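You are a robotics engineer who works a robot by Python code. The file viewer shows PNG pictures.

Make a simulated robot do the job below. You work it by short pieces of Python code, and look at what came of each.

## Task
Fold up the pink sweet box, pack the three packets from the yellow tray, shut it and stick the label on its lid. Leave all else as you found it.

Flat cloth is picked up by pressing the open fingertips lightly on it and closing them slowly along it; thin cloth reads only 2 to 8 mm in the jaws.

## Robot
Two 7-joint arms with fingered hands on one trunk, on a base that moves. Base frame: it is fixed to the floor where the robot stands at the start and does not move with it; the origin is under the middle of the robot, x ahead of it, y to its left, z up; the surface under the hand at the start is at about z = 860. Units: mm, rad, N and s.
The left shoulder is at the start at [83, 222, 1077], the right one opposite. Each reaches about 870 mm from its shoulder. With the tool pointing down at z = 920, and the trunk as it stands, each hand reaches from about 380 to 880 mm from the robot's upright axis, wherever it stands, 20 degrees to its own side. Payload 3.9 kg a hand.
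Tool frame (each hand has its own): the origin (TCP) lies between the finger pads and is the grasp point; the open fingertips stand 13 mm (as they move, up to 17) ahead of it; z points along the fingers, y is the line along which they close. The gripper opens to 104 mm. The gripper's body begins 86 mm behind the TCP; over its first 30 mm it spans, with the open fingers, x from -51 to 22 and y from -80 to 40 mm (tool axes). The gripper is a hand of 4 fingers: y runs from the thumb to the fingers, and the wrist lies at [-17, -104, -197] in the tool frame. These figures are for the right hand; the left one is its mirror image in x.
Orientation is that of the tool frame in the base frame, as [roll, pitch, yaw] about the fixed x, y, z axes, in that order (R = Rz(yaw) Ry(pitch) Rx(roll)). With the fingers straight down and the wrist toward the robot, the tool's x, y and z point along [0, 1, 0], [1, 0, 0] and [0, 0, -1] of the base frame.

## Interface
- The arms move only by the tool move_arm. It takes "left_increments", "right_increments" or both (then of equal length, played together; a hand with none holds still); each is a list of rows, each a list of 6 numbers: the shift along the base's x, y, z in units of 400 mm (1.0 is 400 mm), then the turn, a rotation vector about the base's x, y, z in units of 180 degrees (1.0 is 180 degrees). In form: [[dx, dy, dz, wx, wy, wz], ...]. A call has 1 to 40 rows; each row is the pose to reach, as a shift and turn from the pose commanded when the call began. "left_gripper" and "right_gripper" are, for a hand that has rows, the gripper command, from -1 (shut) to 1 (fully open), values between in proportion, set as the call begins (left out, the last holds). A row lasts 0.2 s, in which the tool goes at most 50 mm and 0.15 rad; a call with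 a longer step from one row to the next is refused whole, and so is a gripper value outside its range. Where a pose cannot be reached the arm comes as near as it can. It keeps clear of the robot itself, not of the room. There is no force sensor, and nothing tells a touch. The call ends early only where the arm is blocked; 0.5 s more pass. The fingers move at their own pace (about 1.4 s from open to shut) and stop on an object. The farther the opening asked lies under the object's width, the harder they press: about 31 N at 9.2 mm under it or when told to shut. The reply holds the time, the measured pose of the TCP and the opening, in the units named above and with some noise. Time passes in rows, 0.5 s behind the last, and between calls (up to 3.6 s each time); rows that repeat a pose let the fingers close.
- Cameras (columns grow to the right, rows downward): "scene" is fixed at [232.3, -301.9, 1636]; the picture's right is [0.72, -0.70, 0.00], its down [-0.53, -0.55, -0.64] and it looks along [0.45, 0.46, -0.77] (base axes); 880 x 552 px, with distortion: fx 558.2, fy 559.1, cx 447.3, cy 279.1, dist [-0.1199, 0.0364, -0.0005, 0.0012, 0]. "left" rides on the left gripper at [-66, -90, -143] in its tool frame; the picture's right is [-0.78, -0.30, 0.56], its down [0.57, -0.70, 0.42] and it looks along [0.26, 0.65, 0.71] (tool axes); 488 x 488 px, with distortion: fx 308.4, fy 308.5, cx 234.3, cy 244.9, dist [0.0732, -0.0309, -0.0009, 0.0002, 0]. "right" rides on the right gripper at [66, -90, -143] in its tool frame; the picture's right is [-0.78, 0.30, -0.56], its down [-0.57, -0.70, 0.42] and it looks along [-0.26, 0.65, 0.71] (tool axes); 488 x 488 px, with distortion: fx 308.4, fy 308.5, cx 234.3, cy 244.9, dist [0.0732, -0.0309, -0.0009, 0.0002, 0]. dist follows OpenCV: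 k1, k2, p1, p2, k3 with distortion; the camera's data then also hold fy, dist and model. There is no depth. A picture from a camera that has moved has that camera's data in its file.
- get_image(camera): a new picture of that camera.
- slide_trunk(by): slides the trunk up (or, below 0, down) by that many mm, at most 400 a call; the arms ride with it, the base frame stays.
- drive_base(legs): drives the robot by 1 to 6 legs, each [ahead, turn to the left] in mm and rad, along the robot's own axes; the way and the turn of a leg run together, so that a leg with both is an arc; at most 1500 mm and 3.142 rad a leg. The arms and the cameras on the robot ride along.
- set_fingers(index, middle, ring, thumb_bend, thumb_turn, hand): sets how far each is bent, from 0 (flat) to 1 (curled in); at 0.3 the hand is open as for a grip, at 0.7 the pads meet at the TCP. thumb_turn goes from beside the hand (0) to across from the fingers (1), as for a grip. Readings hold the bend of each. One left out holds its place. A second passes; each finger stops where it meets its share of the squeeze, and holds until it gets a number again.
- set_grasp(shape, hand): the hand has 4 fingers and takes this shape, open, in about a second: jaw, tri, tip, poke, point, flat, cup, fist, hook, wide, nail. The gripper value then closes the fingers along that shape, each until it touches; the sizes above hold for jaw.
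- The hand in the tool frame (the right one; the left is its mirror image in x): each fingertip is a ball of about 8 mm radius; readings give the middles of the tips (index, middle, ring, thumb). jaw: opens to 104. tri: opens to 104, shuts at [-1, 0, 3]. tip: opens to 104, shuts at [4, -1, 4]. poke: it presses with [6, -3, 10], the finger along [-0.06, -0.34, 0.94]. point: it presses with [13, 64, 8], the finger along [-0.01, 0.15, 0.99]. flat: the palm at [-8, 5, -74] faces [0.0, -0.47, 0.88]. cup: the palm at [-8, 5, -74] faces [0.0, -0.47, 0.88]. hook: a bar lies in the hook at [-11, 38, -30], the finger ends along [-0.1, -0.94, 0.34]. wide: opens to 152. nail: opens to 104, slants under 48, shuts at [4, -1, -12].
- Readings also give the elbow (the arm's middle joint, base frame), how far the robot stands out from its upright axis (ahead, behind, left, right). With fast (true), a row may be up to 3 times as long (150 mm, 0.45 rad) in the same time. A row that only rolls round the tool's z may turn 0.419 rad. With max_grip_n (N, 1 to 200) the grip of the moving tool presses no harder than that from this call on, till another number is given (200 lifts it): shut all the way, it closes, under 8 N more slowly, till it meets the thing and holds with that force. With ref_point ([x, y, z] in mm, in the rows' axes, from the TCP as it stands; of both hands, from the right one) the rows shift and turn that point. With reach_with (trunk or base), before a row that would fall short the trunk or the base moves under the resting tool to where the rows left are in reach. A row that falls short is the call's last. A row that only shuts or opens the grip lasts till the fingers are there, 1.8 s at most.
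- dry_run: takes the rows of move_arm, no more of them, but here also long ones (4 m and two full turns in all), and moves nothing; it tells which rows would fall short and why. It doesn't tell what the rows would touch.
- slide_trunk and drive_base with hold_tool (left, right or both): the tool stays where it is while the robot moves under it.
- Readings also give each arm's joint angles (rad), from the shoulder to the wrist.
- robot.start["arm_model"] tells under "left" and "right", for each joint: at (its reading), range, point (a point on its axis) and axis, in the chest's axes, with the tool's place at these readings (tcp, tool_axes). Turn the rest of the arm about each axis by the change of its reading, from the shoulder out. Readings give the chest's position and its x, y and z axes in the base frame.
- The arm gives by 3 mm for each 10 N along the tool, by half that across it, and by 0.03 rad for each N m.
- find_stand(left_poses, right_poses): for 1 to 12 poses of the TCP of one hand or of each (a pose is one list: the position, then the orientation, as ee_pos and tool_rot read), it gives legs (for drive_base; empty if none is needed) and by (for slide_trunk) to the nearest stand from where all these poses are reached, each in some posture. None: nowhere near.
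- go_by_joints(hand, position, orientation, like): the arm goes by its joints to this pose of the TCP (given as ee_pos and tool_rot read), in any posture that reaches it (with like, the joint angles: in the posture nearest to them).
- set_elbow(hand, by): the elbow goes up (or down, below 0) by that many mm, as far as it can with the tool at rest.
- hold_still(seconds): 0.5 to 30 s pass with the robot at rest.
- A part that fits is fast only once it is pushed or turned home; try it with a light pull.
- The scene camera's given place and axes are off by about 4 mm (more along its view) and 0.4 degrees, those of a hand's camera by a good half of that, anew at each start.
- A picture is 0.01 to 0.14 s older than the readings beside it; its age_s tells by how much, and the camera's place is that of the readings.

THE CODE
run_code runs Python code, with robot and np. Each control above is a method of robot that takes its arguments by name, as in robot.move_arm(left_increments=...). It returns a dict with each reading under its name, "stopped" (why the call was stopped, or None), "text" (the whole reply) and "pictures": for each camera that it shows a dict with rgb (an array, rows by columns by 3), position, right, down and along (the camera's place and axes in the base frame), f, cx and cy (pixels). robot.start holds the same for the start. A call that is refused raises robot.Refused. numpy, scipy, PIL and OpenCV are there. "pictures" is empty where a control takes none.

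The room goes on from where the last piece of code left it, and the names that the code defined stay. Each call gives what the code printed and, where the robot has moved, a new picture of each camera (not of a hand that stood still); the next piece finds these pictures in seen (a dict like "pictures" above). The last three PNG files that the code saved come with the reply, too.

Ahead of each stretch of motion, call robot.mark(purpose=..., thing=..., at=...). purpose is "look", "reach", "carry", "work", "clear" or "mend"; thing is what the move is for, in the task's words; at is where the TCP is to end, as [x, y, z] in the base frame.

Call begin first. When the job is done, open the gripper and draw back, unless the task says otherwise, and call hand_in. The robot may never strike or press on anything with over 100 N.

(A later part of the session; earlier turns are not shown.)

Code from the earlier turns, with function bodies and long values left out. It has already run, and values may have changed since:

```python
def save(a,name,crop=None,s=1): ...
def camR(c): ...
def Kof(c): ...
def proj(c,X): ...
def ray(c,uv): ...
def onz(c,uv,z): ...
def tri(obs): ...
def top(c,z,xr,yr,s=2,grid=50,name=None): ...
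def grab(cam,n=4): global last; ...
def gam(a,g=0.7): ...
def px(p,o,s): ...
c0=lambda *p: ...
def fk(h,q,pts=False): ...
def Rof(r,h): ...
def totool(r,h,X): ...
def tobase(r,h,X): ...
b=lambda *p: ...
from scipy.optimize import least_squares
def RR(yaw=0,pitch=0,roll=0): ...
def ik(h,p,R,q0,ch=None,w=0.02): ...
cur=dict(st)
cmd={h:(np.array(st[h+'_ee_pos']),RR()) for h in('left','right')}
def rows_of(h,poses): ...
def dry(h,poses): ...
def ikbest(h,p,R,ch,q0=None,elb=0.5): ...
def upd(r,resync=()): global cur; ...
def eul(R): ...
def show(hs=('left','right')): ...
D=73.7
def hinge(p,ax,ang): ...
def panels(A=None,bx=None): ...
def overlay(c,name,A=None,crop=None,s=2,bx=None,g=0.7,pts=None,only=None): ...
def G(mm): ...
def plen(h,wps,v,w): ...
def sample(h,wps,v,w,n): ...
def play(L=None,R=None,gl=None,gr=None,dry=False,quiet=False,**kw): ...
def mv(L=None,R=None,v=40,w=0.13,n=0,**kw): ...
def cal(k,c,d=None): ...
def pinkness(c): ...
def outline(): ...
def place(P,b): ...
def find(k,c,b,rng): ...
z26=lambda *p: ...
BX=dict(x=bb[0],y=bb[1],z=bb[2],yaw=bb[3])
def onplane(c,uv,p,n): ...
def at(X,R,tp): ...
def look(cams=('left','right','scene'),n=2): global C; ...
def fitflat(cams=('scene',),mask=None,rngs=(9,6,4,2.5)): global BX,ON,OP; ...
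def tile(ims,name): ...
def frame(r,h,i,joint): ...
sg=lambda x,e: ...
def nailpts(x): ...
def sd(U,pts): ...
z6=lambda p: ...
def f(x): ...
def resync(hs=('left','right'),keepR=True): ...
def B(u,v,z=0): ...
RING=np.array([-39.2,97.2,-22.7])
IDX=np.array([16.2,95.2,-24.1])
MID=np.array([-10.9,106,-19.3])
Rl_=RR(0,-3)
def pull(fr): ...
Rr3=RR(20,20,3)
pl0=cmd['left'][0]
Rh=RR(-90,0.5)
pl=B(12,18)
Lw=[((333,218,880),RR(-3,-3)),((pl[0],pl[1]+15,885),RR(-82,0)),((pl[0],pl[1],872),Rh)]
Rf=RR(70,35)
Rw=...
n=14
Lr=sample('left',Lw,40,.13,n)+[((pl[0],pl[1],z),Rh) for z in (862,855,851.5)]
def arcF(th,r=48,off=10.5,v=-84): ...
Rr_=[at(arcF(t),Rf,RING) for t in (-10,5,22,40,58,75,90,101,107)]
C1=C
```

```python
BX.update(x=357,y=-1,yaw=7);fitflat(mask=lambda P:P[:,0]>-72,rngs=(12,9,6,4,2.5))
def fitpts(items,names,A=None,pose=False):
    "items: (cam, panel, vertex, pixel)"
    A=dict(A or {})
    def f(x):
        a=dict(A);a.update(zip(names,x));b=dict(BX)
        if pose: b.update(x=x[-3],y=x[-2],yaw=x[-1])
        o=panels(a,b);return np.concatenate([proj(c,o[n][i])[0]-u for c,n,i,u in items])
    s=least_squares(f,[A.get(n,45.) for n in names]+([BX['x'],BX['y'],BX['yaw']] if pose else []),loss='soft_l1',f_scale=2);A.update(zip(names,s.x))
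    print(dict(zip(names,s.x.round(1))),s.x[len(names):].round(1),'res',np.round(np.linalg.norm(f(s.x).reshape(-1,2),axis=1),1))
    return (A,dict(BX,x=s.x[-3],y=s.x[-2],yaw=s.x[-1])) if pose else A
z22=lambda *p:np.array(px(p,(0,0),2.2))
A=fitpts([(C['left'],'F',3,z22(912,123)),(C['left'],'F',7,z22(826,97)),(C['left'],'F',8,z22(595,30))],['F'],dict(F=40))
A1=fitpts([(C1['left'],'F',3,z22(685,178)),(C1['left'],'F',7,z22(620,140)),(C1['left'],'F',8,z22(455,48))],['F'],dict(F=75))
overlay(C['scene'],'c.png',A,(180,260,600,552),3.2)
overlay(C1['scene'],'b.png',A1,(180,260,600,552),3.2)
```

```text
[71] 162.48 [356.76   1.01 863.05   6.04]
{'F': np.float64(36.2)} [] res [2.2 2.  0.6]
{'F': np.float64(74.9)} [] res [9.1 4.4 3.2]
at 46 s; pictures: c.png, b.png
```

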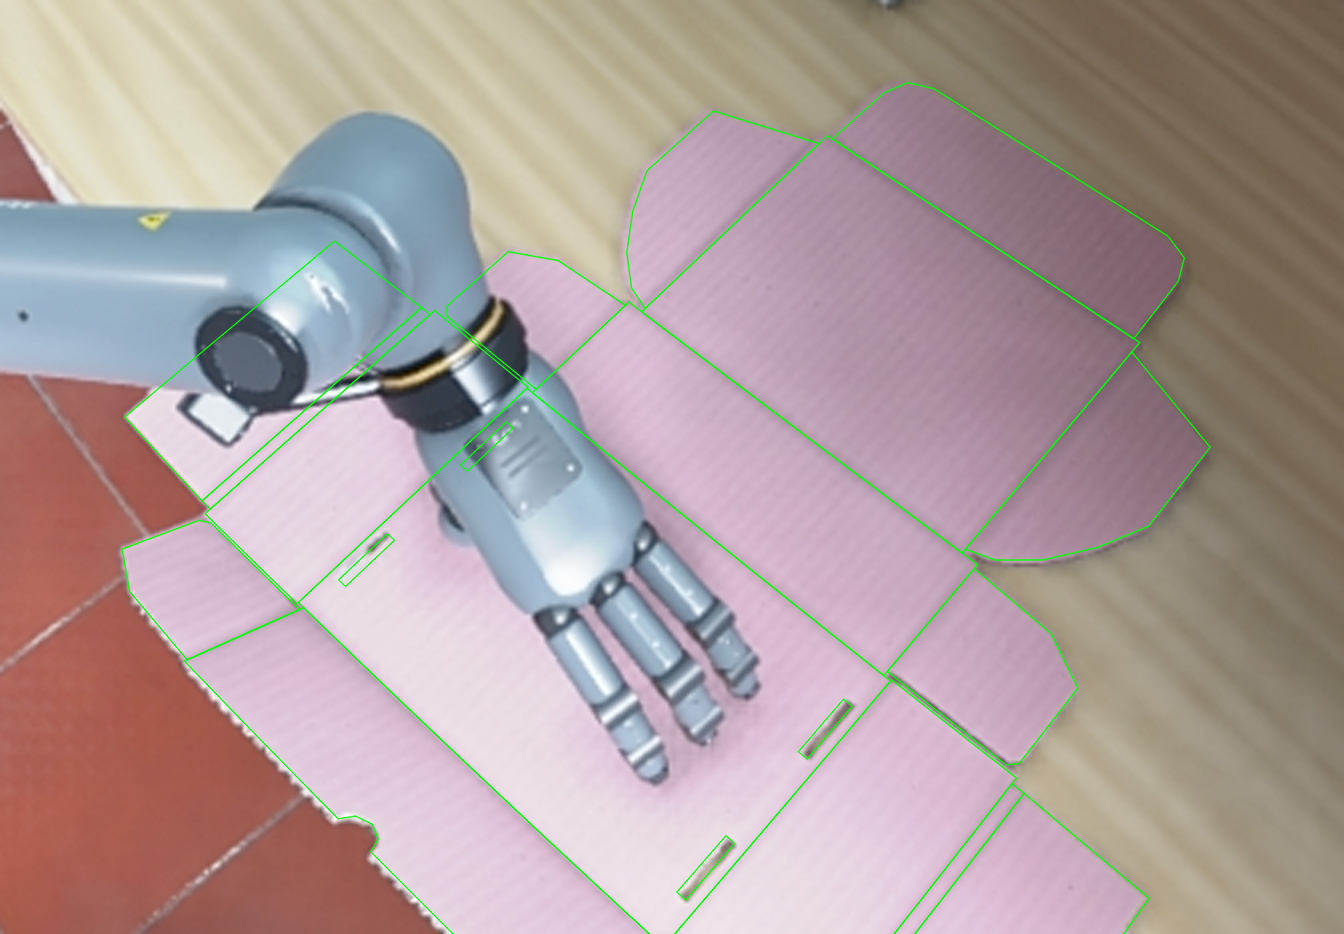

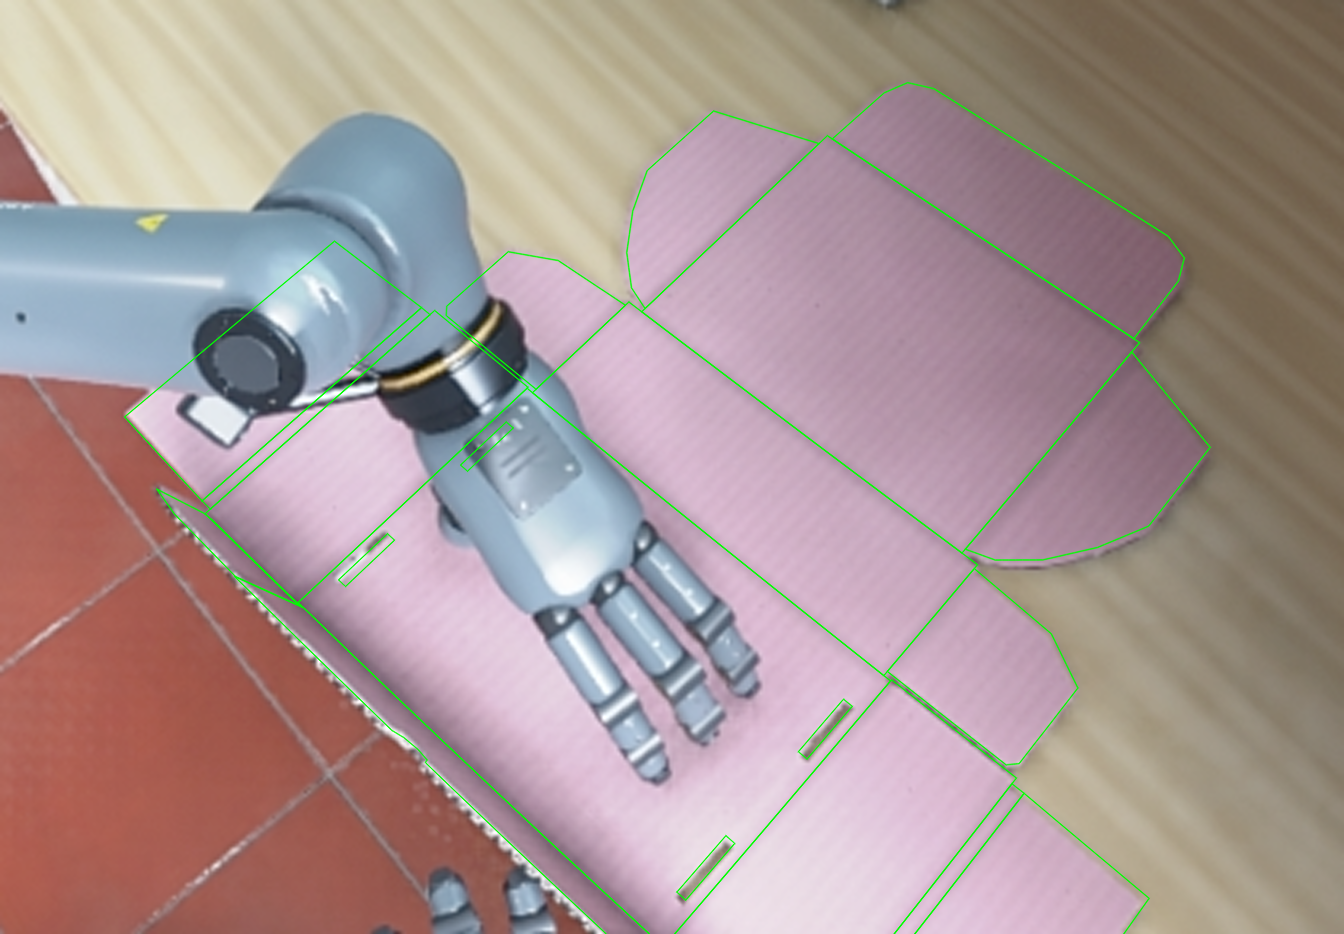

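```python
Rh=RR(-90+BX['yaw'],0.5);pl=B(22,15)
Rf=RR(72,33)
Lr=[(np.r_[cmd['left'][0][:2],858],cmd['left'][1])]+[(np.r_[(cmd['left'][0][:2]+pl[:2])/2,860],RR(-87,.5))]+[((pl[0],pl[1],z),Rh) for z in (859,852,847)]
def arcF(th,r=57,off=10.5,v=5):
    t=np.radians(th);return B(-D-r*np.cos(t)-off*np.sin(t),v,-1+r*np.sin(t)-off*np.cos(t))
Rr_=sample('right',[at(arcF(15,v=-40),Rf,RING),at(arcF(22),Rf,RING)],40,.1,5)+[at(arcF(t),Rf,RING) for t in (36,54,72,90,106,120,130,137,137)]
robot.mark(purpose='work',thing='front wall of the pink sweet box',at=list(Rr_[-1][0]))
if play(Lr,Rr_,dry=True):
    play(Lr,Rr_)
    look();C1=C
    fitflat(mask=lambda P:P[:,0]>72,rngs=(9,6,4,2.5))
    overlay(C['left'],'a.png',dict(F=135),None,2.2)
    overlay(C['scene'],'c.png',dict(F=135),(180,260,600,552),3.2)
```

```text
every row is in reach
t 49.0 stopped None chest [-179.8, 0.1, 1220.7]
left [378.5, 17.5, 855.3] err [ 1.4 -0.7  8.3] [-0.004 -0.014  0.006] gap 152.0 wide q [0.7, 0.58, -0.8, 1.63, 1.28, -1.13, -0.64]
    tips [[-15.0, 83.2, -15.3], [11.2, 84.9, -14.2], [36.5, 82.8, -15.9], [0.6, -85.2, -15.2]] bend [0.14, 0.15, 0.13, 0.0, 0.96]
    base [[372.6, -66.6, 871.6], [398.8, -65.4, 870.9], [423.7, -60.5, 872.9], [369.5, 102.4, 869.3]]
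right [255.7, -50.8, 838.2] err [-2.9  1.   1.6] [ 0.003 -0.018  0.01 ] gap 95.6 flat q [0.09, 0.89, -0.74, 1.74, -0.91, 0.56, 1.42]
    tips [[16.2, 94.9, -23.5], [-10.6, 106.0, -18.8], [-39.3, 99.0, -26.5], [42.1, 55.7, -46.9]] bend [0.0, 0.0, 0.0, 0.33, 0.0]
    base [[259.0, 17.5, 909.9], [288.1, 20.8, 912.5], [312.4, 2.6, 915.6], [220.6, -18.2, 907.4]]
[61] 189.21 [3.5740e+02 7.9000e-01 8.6305e+02 5.8700e+00]
at 49 s; pictures: scene, right, left, a.png, c.png
```

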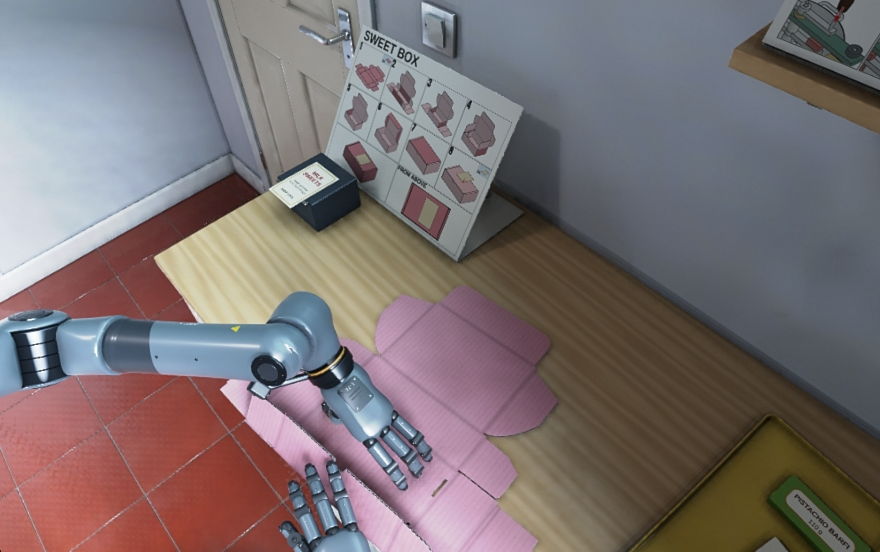

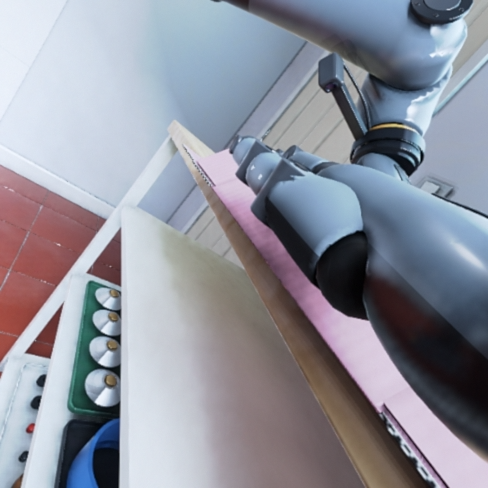

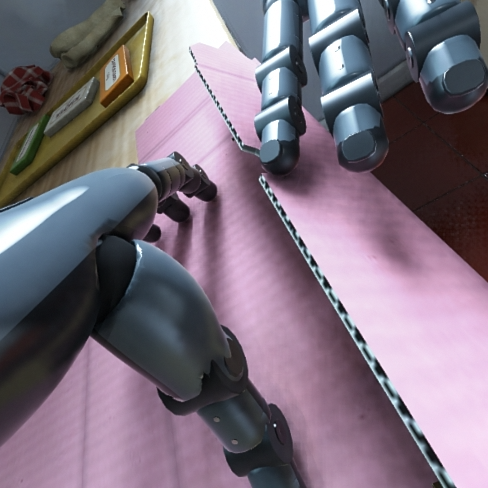

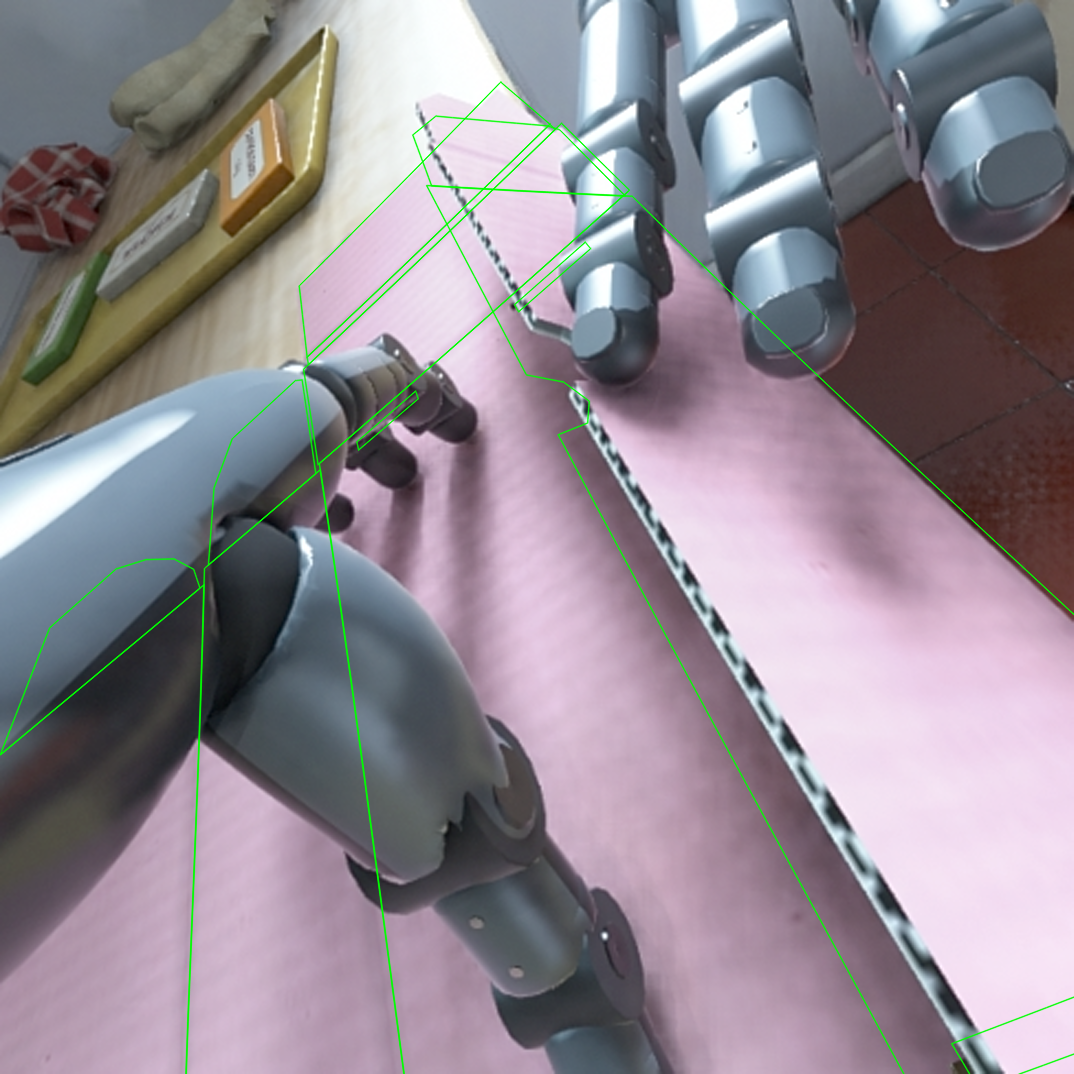

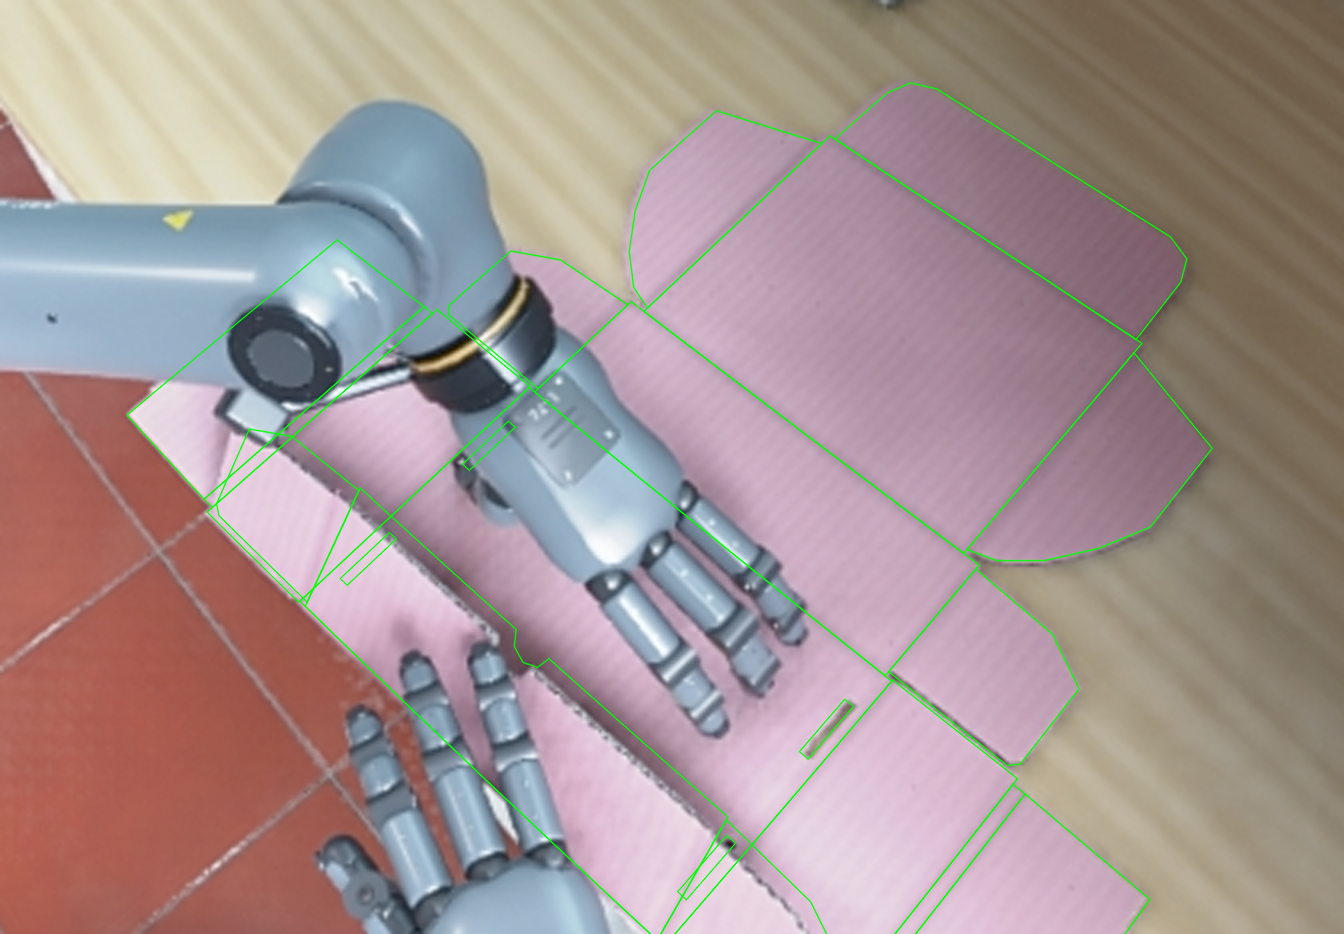

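```python
A1=fitpts([(C1['left'],'F',3,z22(572,392)),(C1['left'],'F',7,z22(528,321))],['F'],dict(F=125))
play(None,[at(arcF(t,r=55,v=v),Rf,RING) for t,v in ((128,3),(110,-2),(90,-8),(72,-14),(58,-18))])
look()
overlay(C['left'],'a.png',dict(F=85),None,2.2)
overlay(C['scene'],'c.png',dict(F=85),(180,260,600,552),3.2)
```

```text
{'F': np.float64(126.8)} [] res [1.5 5.8]
t 51.1 stopped None chest [-179.2, -0.5, 1222.5]
right [187.8, -83.2, 830.6] err [-1.6 -1.  -0.6] [-0.    -0.006  0.003] gap 95.6 flat q [-0.18, 0.98, -0.64, 1.89, -0.89, 0.58, 1.31]
    tips [[16.2, 94.9, -23.5], [-10.6, 106.0, -18.8], [-38.6, 96.4, -24.5], [42.1, 55.7, -46.9]] bend [0.0, 0.0, 0.0, 0.33, 0.0]
    base [[192.4, -14.6, 902.0], [221.5, -11.6, 904.3], [244.8, -30.8, 904.0], [153.8, -50.1, 900.1]]
at 51 s; pictures: scene, right, a.png, c.png
```

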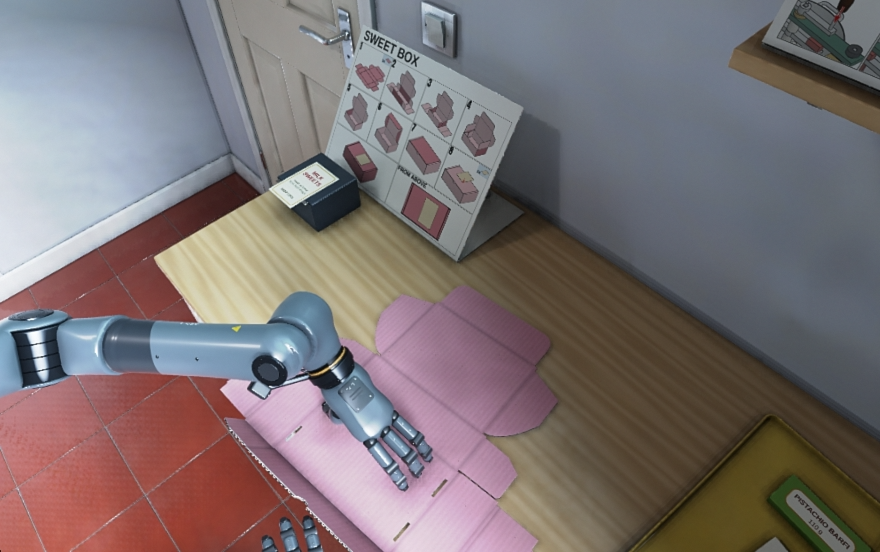

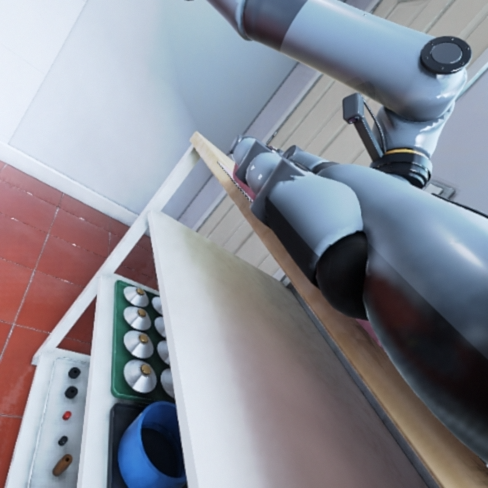

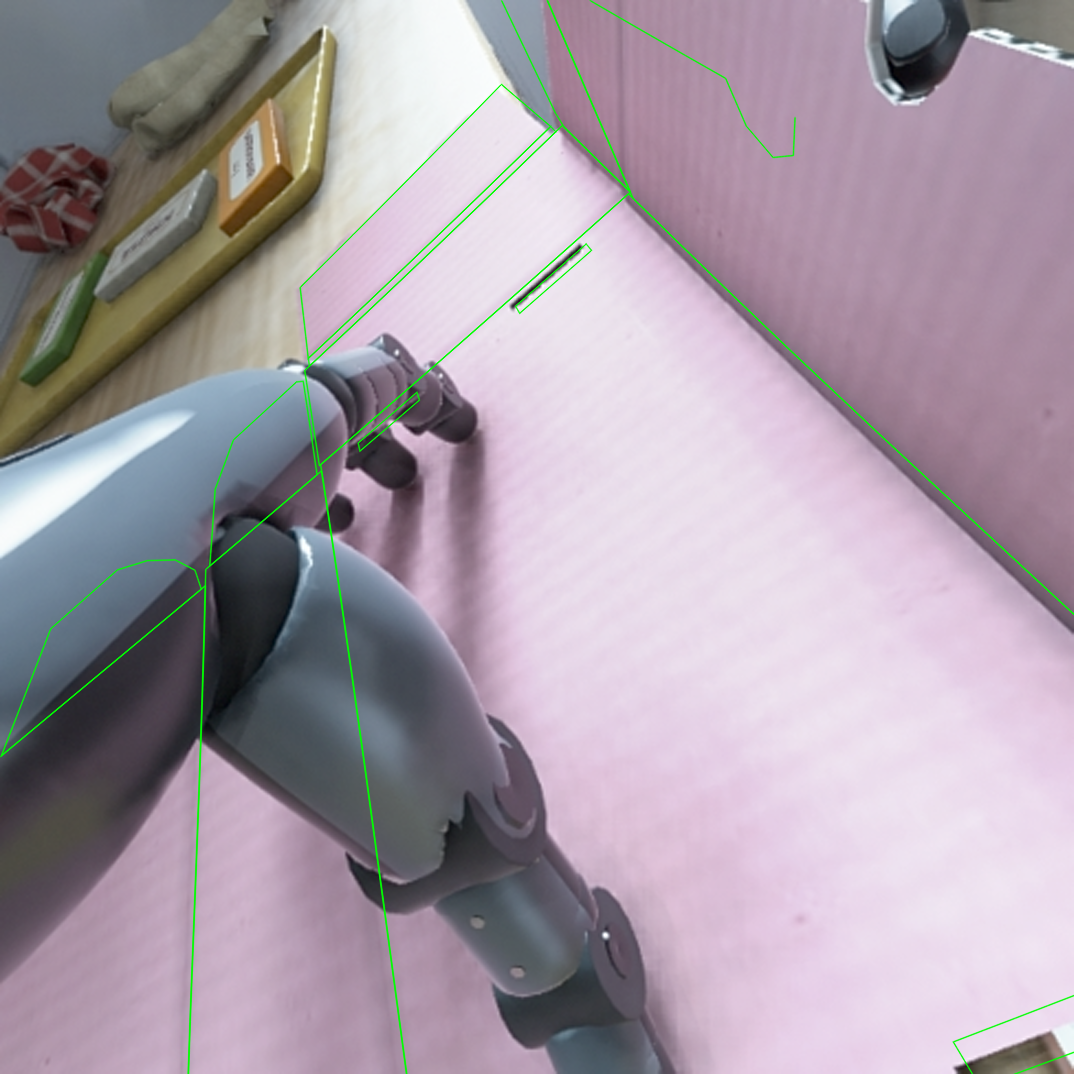

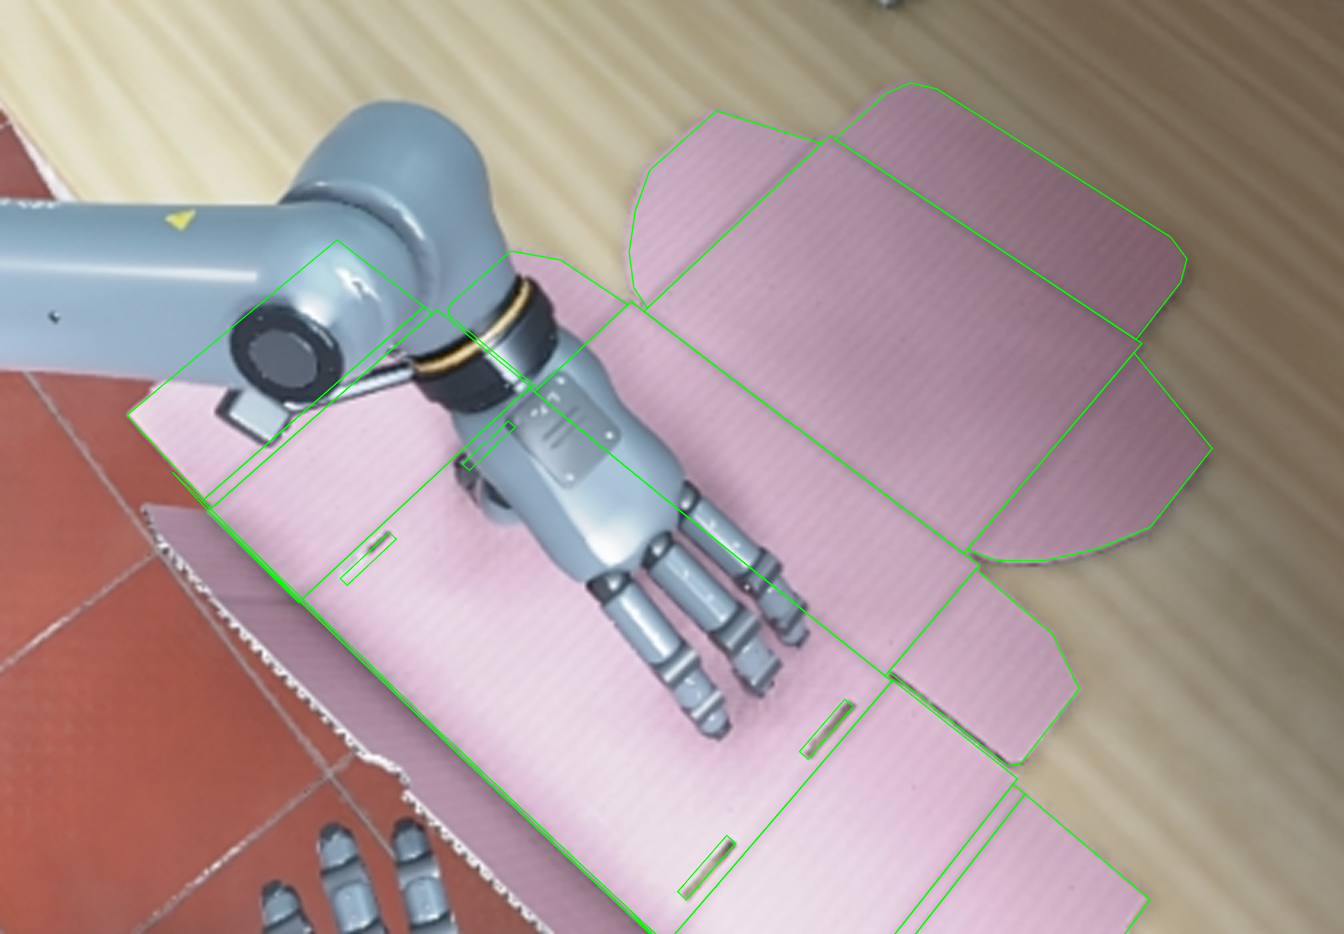

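```python
z32=lambda *p:np.array(px(p,(180,260),3.2))
A=fitpts([(C['left'],'F',3,z22(970,38)),(C['left'],'F',5,z22(910,96)),(C['scene'],'F',3,z32(370,757)),(C['scene'],'F',7,z32(408,792)),(C['scene'],'F',2,z32(222,608))],['F'],dict(F=65))
robot.hold_still(seconds=3)
look(('left','scene'))
overlay(C['left'],'a.png',A,None,2.2)
```

```text
{'F': np.float64(63.7)} [] res [7.6 5.2 0.9 1.5 3.4]
at 54 s; pictures: scene, a.png
```

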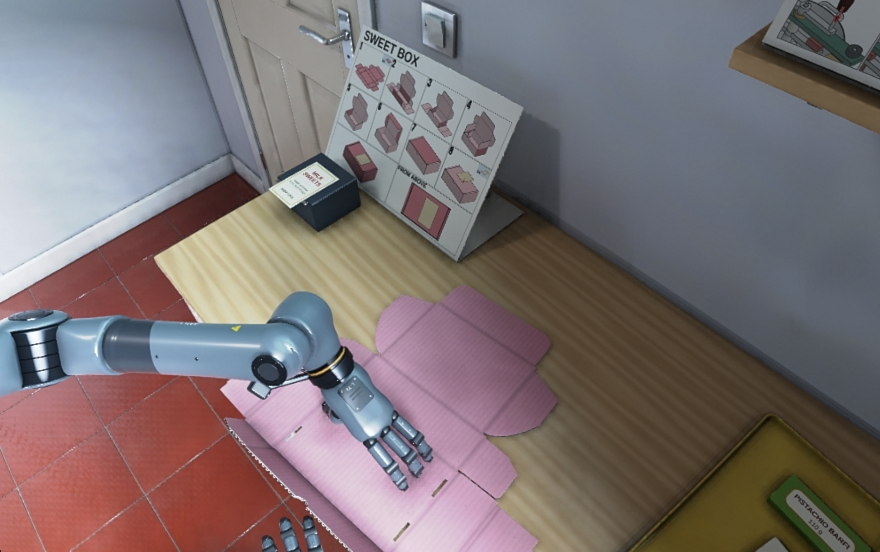

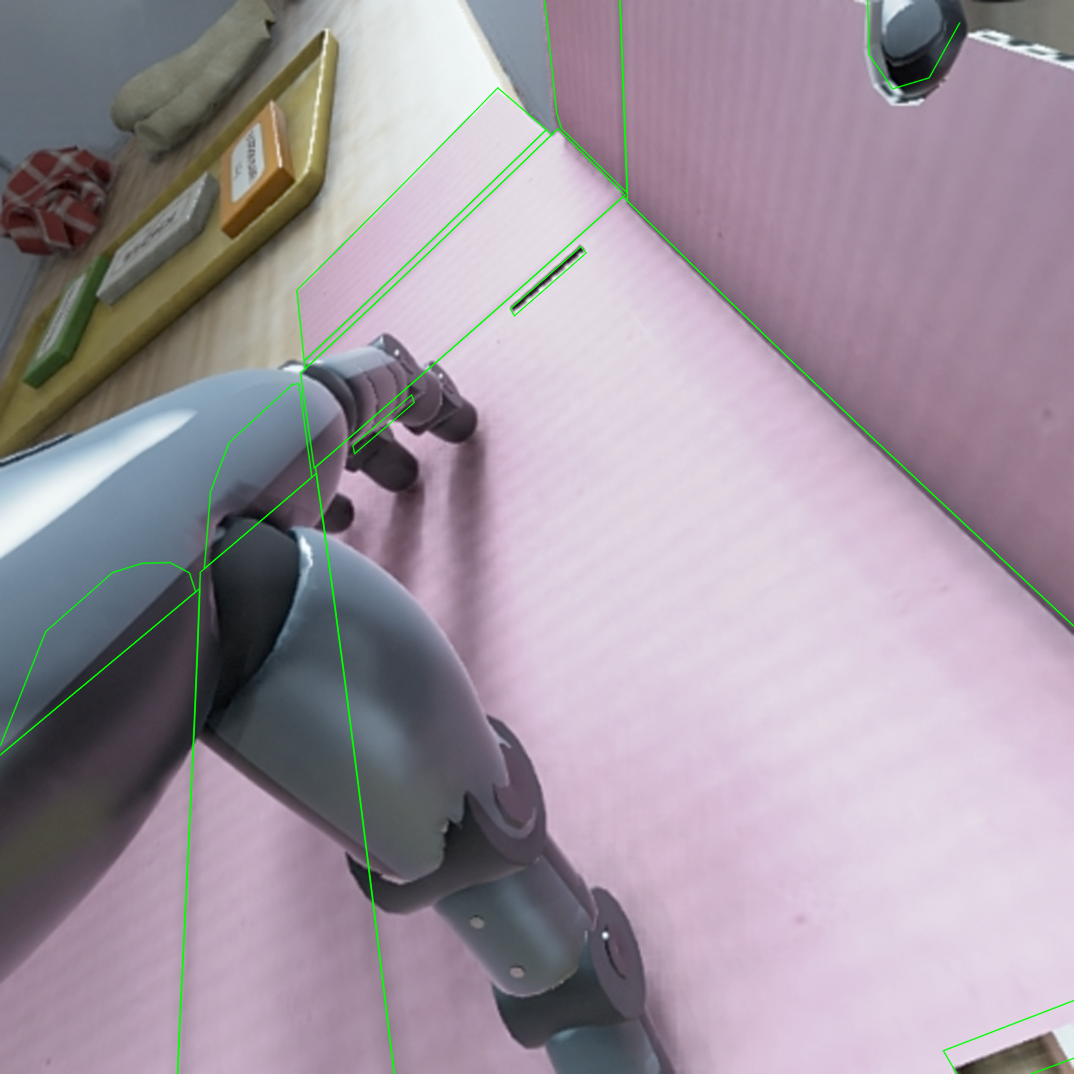

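```python
for nm,tp,Rq in [('spat0',B(134,95,7),RR(-86,25)),('spat0b',B(134,95,7),RR(-78,25)),('spat90',B(84,95,60),RR(-90,20)),('spat150',B(27,95,39),RR(-90,15))]:
  for dz in (0,-80):
    pp,R=at(tp,Rq,IDX*[-1,1,1]);q,e1,e2,m=ikbest('left',pp,R,np.array(cur['chest position'])+[0,0,dz],cur['left_joint angles']);print(nm,dz,q.round(2),round(e1,1),round(e2,1),round(m,2))
ths=[70,90,110,128,143,152]
Rr_=[at(arcF(t,r=57,v=v),RR(y,p),RING) for t,v,y,p in zip(ths,(0,18,30,40,48,52),(70,67,64,62,60,60),(32,30,28,27,26,26))]
Rk=RR(60,26)
pl,Rh=cmd['left']
Lr=[(pl,Rh)]*7+[(pl+d,Rh) for d in ([0,0,9],[1,0,25],[5,5,55],[10,15,85],[15,35,105])]
Rr_+=[at(arcF(t,r=57,v=55),Rk,RING) for t in (156,158,158,160,166,172)]
robot.mark(purpose='work',thing='front wall of the pink sweet box, creased flat',at=list(Rr_[-1][0]))
if play(Lr,Rr_,dry=True):
    play(Lr,Rr_)
    look();C1=C
    fitflat(mask=lambda P:P[:,0]>72,rngs=(9,6,4,2.5))
    overlay(C['left'],'a.png',dict(F=165),None,2.2)
    overlay(C['scene'],'c.png',dict(F=165),(180,260,600,552),3.2)
```

```text
spat0 0 [ 0.97  0.39 -0.19  0.36  1.58 -1.37 -1.8 ] 1.9 6.8 0.33
spat0 -80 [ 1.    0.51 -0.37  0.54  1.81 -1.5  -1.61] 0.0 0.1 0.5
spat0b 0 [ 0.85  0.45 -0.26  0.55  1.71 -1.35 -1.65] 0.0 0.1 0.52
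spat0b -80 [ 0.73  0.61 -0.32  1.01  1.78 -1.32 -1.35] 0.0 0.0 0.69
spat90 0 [ 0.78  0.66 -0.48  0.99  1.86 -1.42 -1.46] 0.0 0.0 0.59
spat90 -80 [ 0.8   0.78 -0.47  1.19  1.93 -1.44 -1.29] 0.0 0.0 0.57
spat150 0 [ 0.57  0.79 -0.49  1.4   1.8  -1.31 -1.3 ] 0.0 0.0 0.69
spat150 -80 [ 0.61  0.9  -0.45  1.55  1.87 -1.35 -1.15] 0.0 0.0 0.66
every row is in reach
t 57.7 stopped None chest [-177.7, 0.7, 1221.8]
left [391.7, 52.8, 950.1] err [-0.4 -0.4 -1.9] [-0.002 -0.001 -0.002] gap 151.8 wide q [0.78, 0.7, -0.66, 1.72, 1.42, -1.3, -0.6]
    tips [[-15.0, 83.2, -15.3], [10.7, 83.5, -12.9], [36.5, 82.8, -15.9], [-1.0, -84.6, -14.4]] bend [0.14, 0.16, 0.13, 0.0, 0.96]
    base [[385.3, -31.3, 966.3], [410.9, -29.0, 963.9], [436.5, -25.6, 966.9], [382.0, 137.0, 963.6]]
right [261.0, 6.2, 818.3] err [0.5 0.1 0.9] [ 0.001 -0.003  0.005] gap 95.6 flat q [0.48, 0.97, -1.24, 1.81, -1.2, 0.02, 2.02]
    tips [[16.2, 94.9, -23.5], [-10.6, 106.0, -18.8], [-38.6, 96.4, -24.5], [42.1, 55.7, -46.9]] bend [0.0, 0.0, 0.0, 0.33, 0.0]
    base [[283.9, 79.3, 881.1], [313.2, 76.5, 881.8], [332.0, 53.0, 882.8], [238.9, 52.7, 884.8]]
[19] 227.03 [379.42 -20.38 863.05  13.68]
at 58 s; pictures: scene, right, left, a.png, c.png
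```

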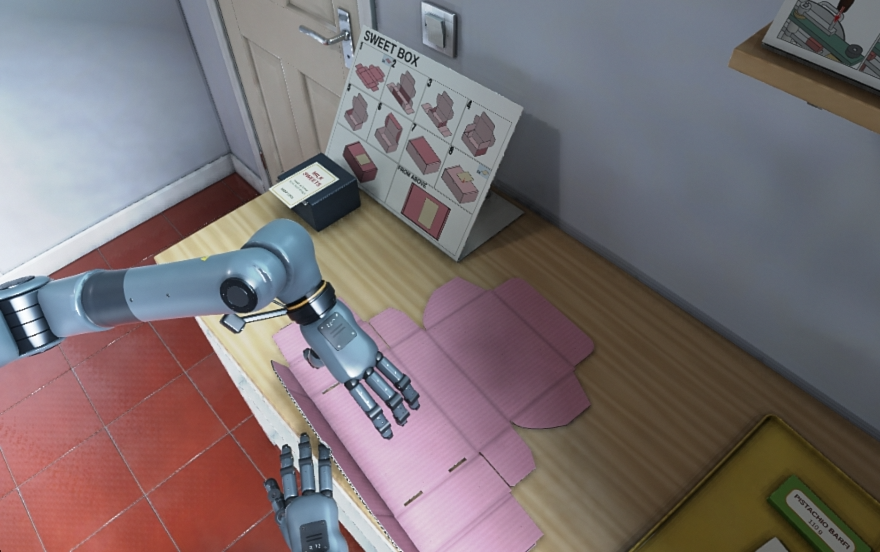

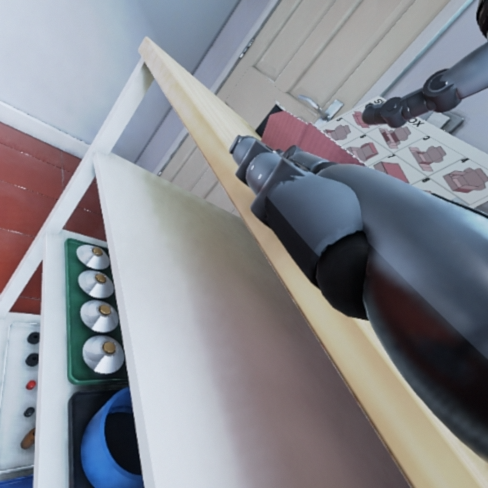

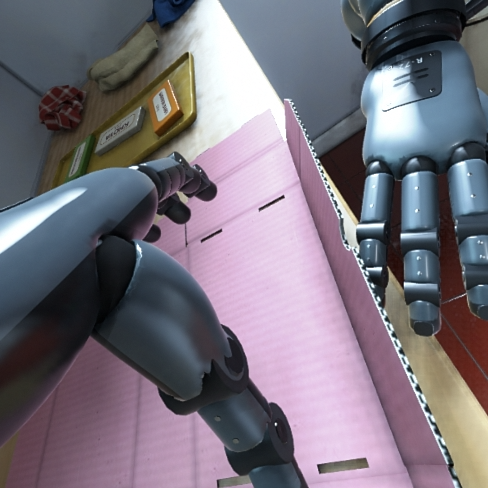

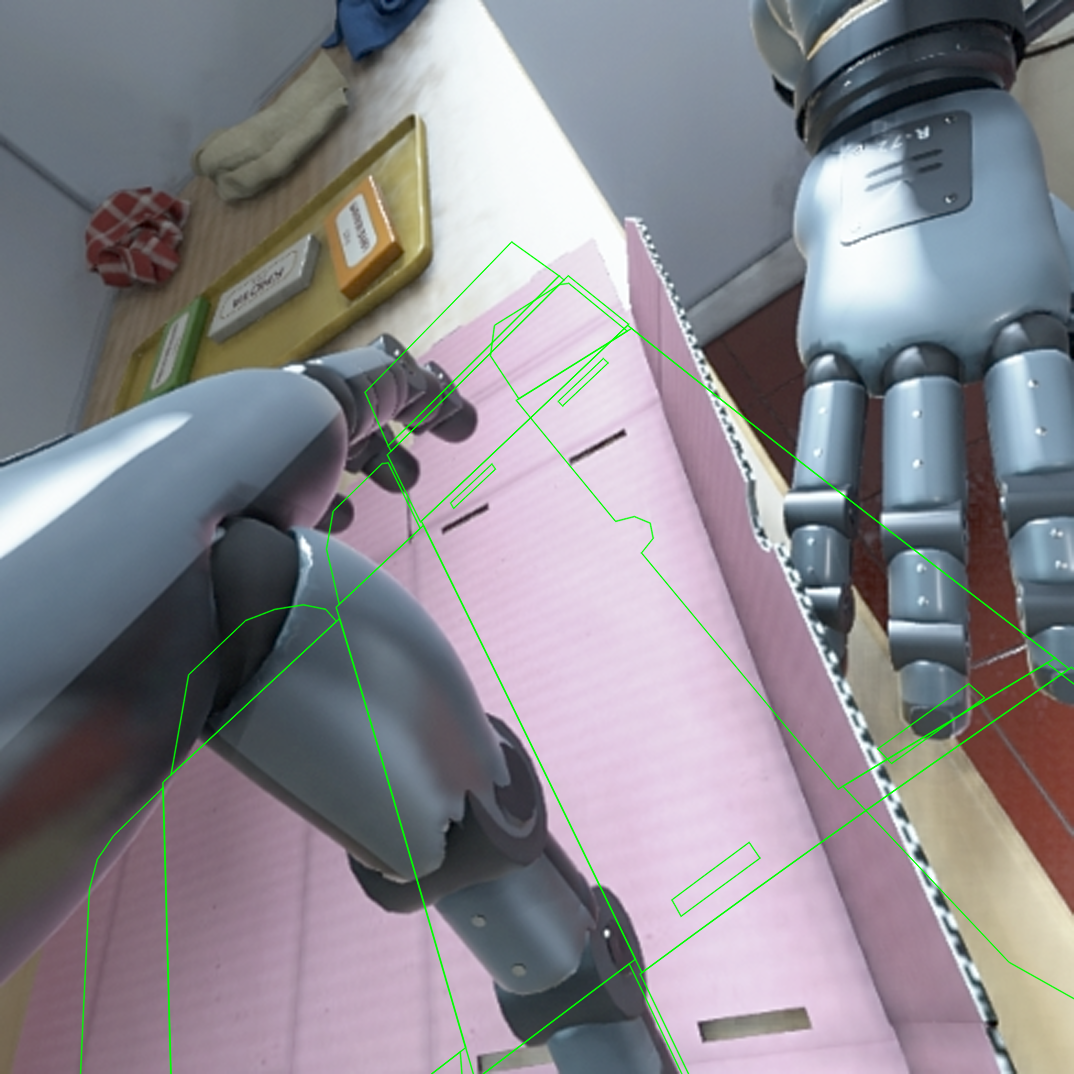

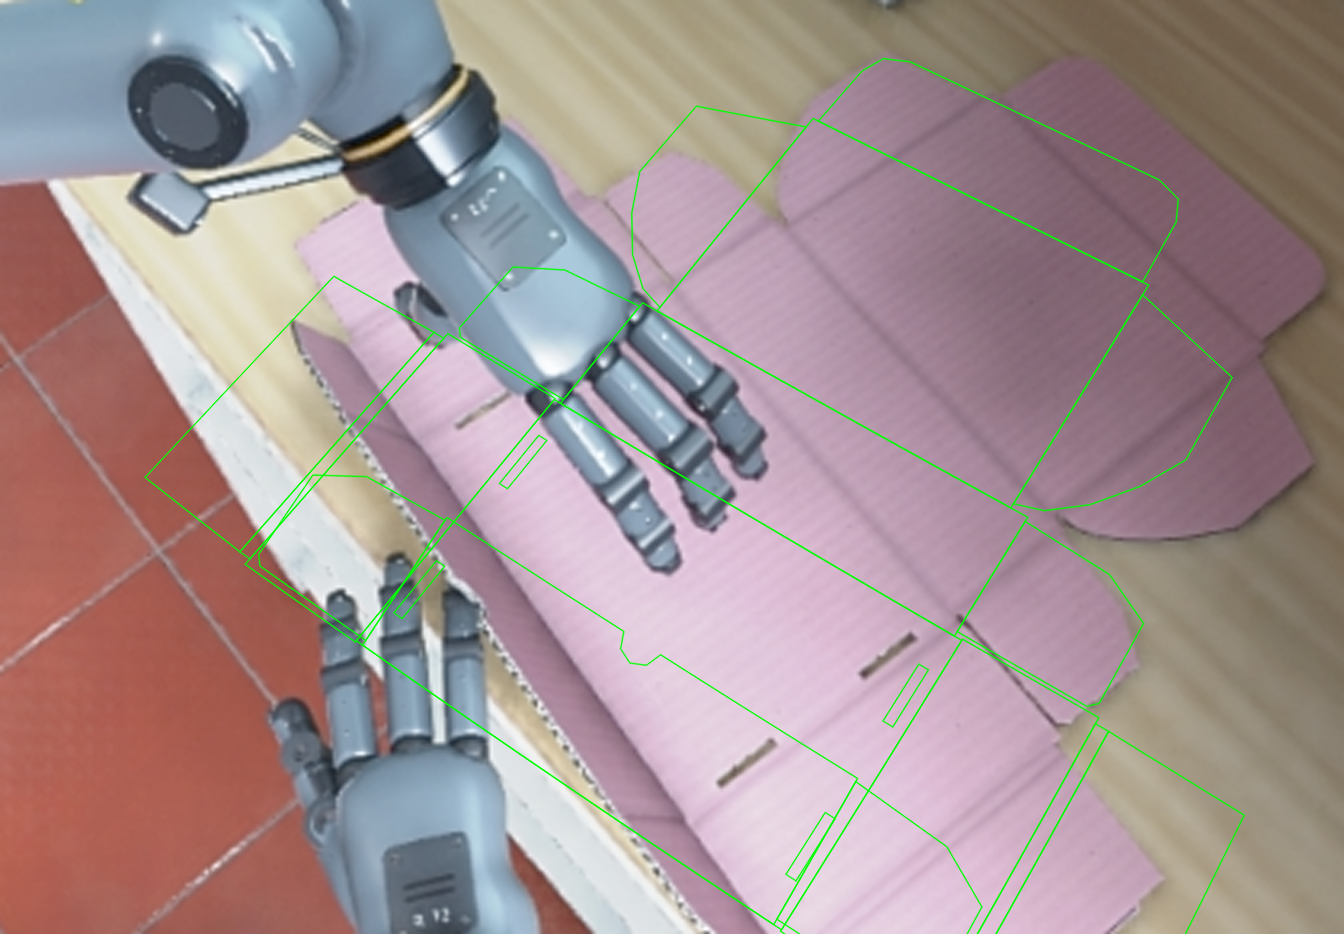

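```python
s_=C['scene']
BX.update(x=425,y=15,yaw=-4)
A,b=fitpts([(s_,'DR',5,z32(1312,465)),(s_,'DR',4,z32(1240,527)),(s_,'R3',2,z32(1163,881)),(s_,'L3',1,z32(296,244)),(s_,'BL',3,z32(662,156)),(s_,'lid',3,z32(1262,353)),(s_,'F',3,z32(445,578)),(s_,'F',7,z32(482,610)),(C['left'],'F',2,z22(988,1022)),(C['left'],'F',7,z22(748,480))],['F'],dict(F=70),pose=True)
BX=b;fitflat(mask=lambda P:P[:,0]>-72,rngs=(5,3,2.5))
overlay(C['left'],'a.png',A,None,2.2)
overlay(C['scene'],'c.png',A,(180,260,600,552),3.2)
```

```text
{'F': np.float64(69.4)} [419.8  16.1  -6.2] res [0.6 1.6 1.1 2.2 2.5 1.2 3.6 1.3 0.5 1.3]
[84] 134.08 [421.92  15.36 863.05  -6.06]
at 58 s; pictures: a.png, c.png
```

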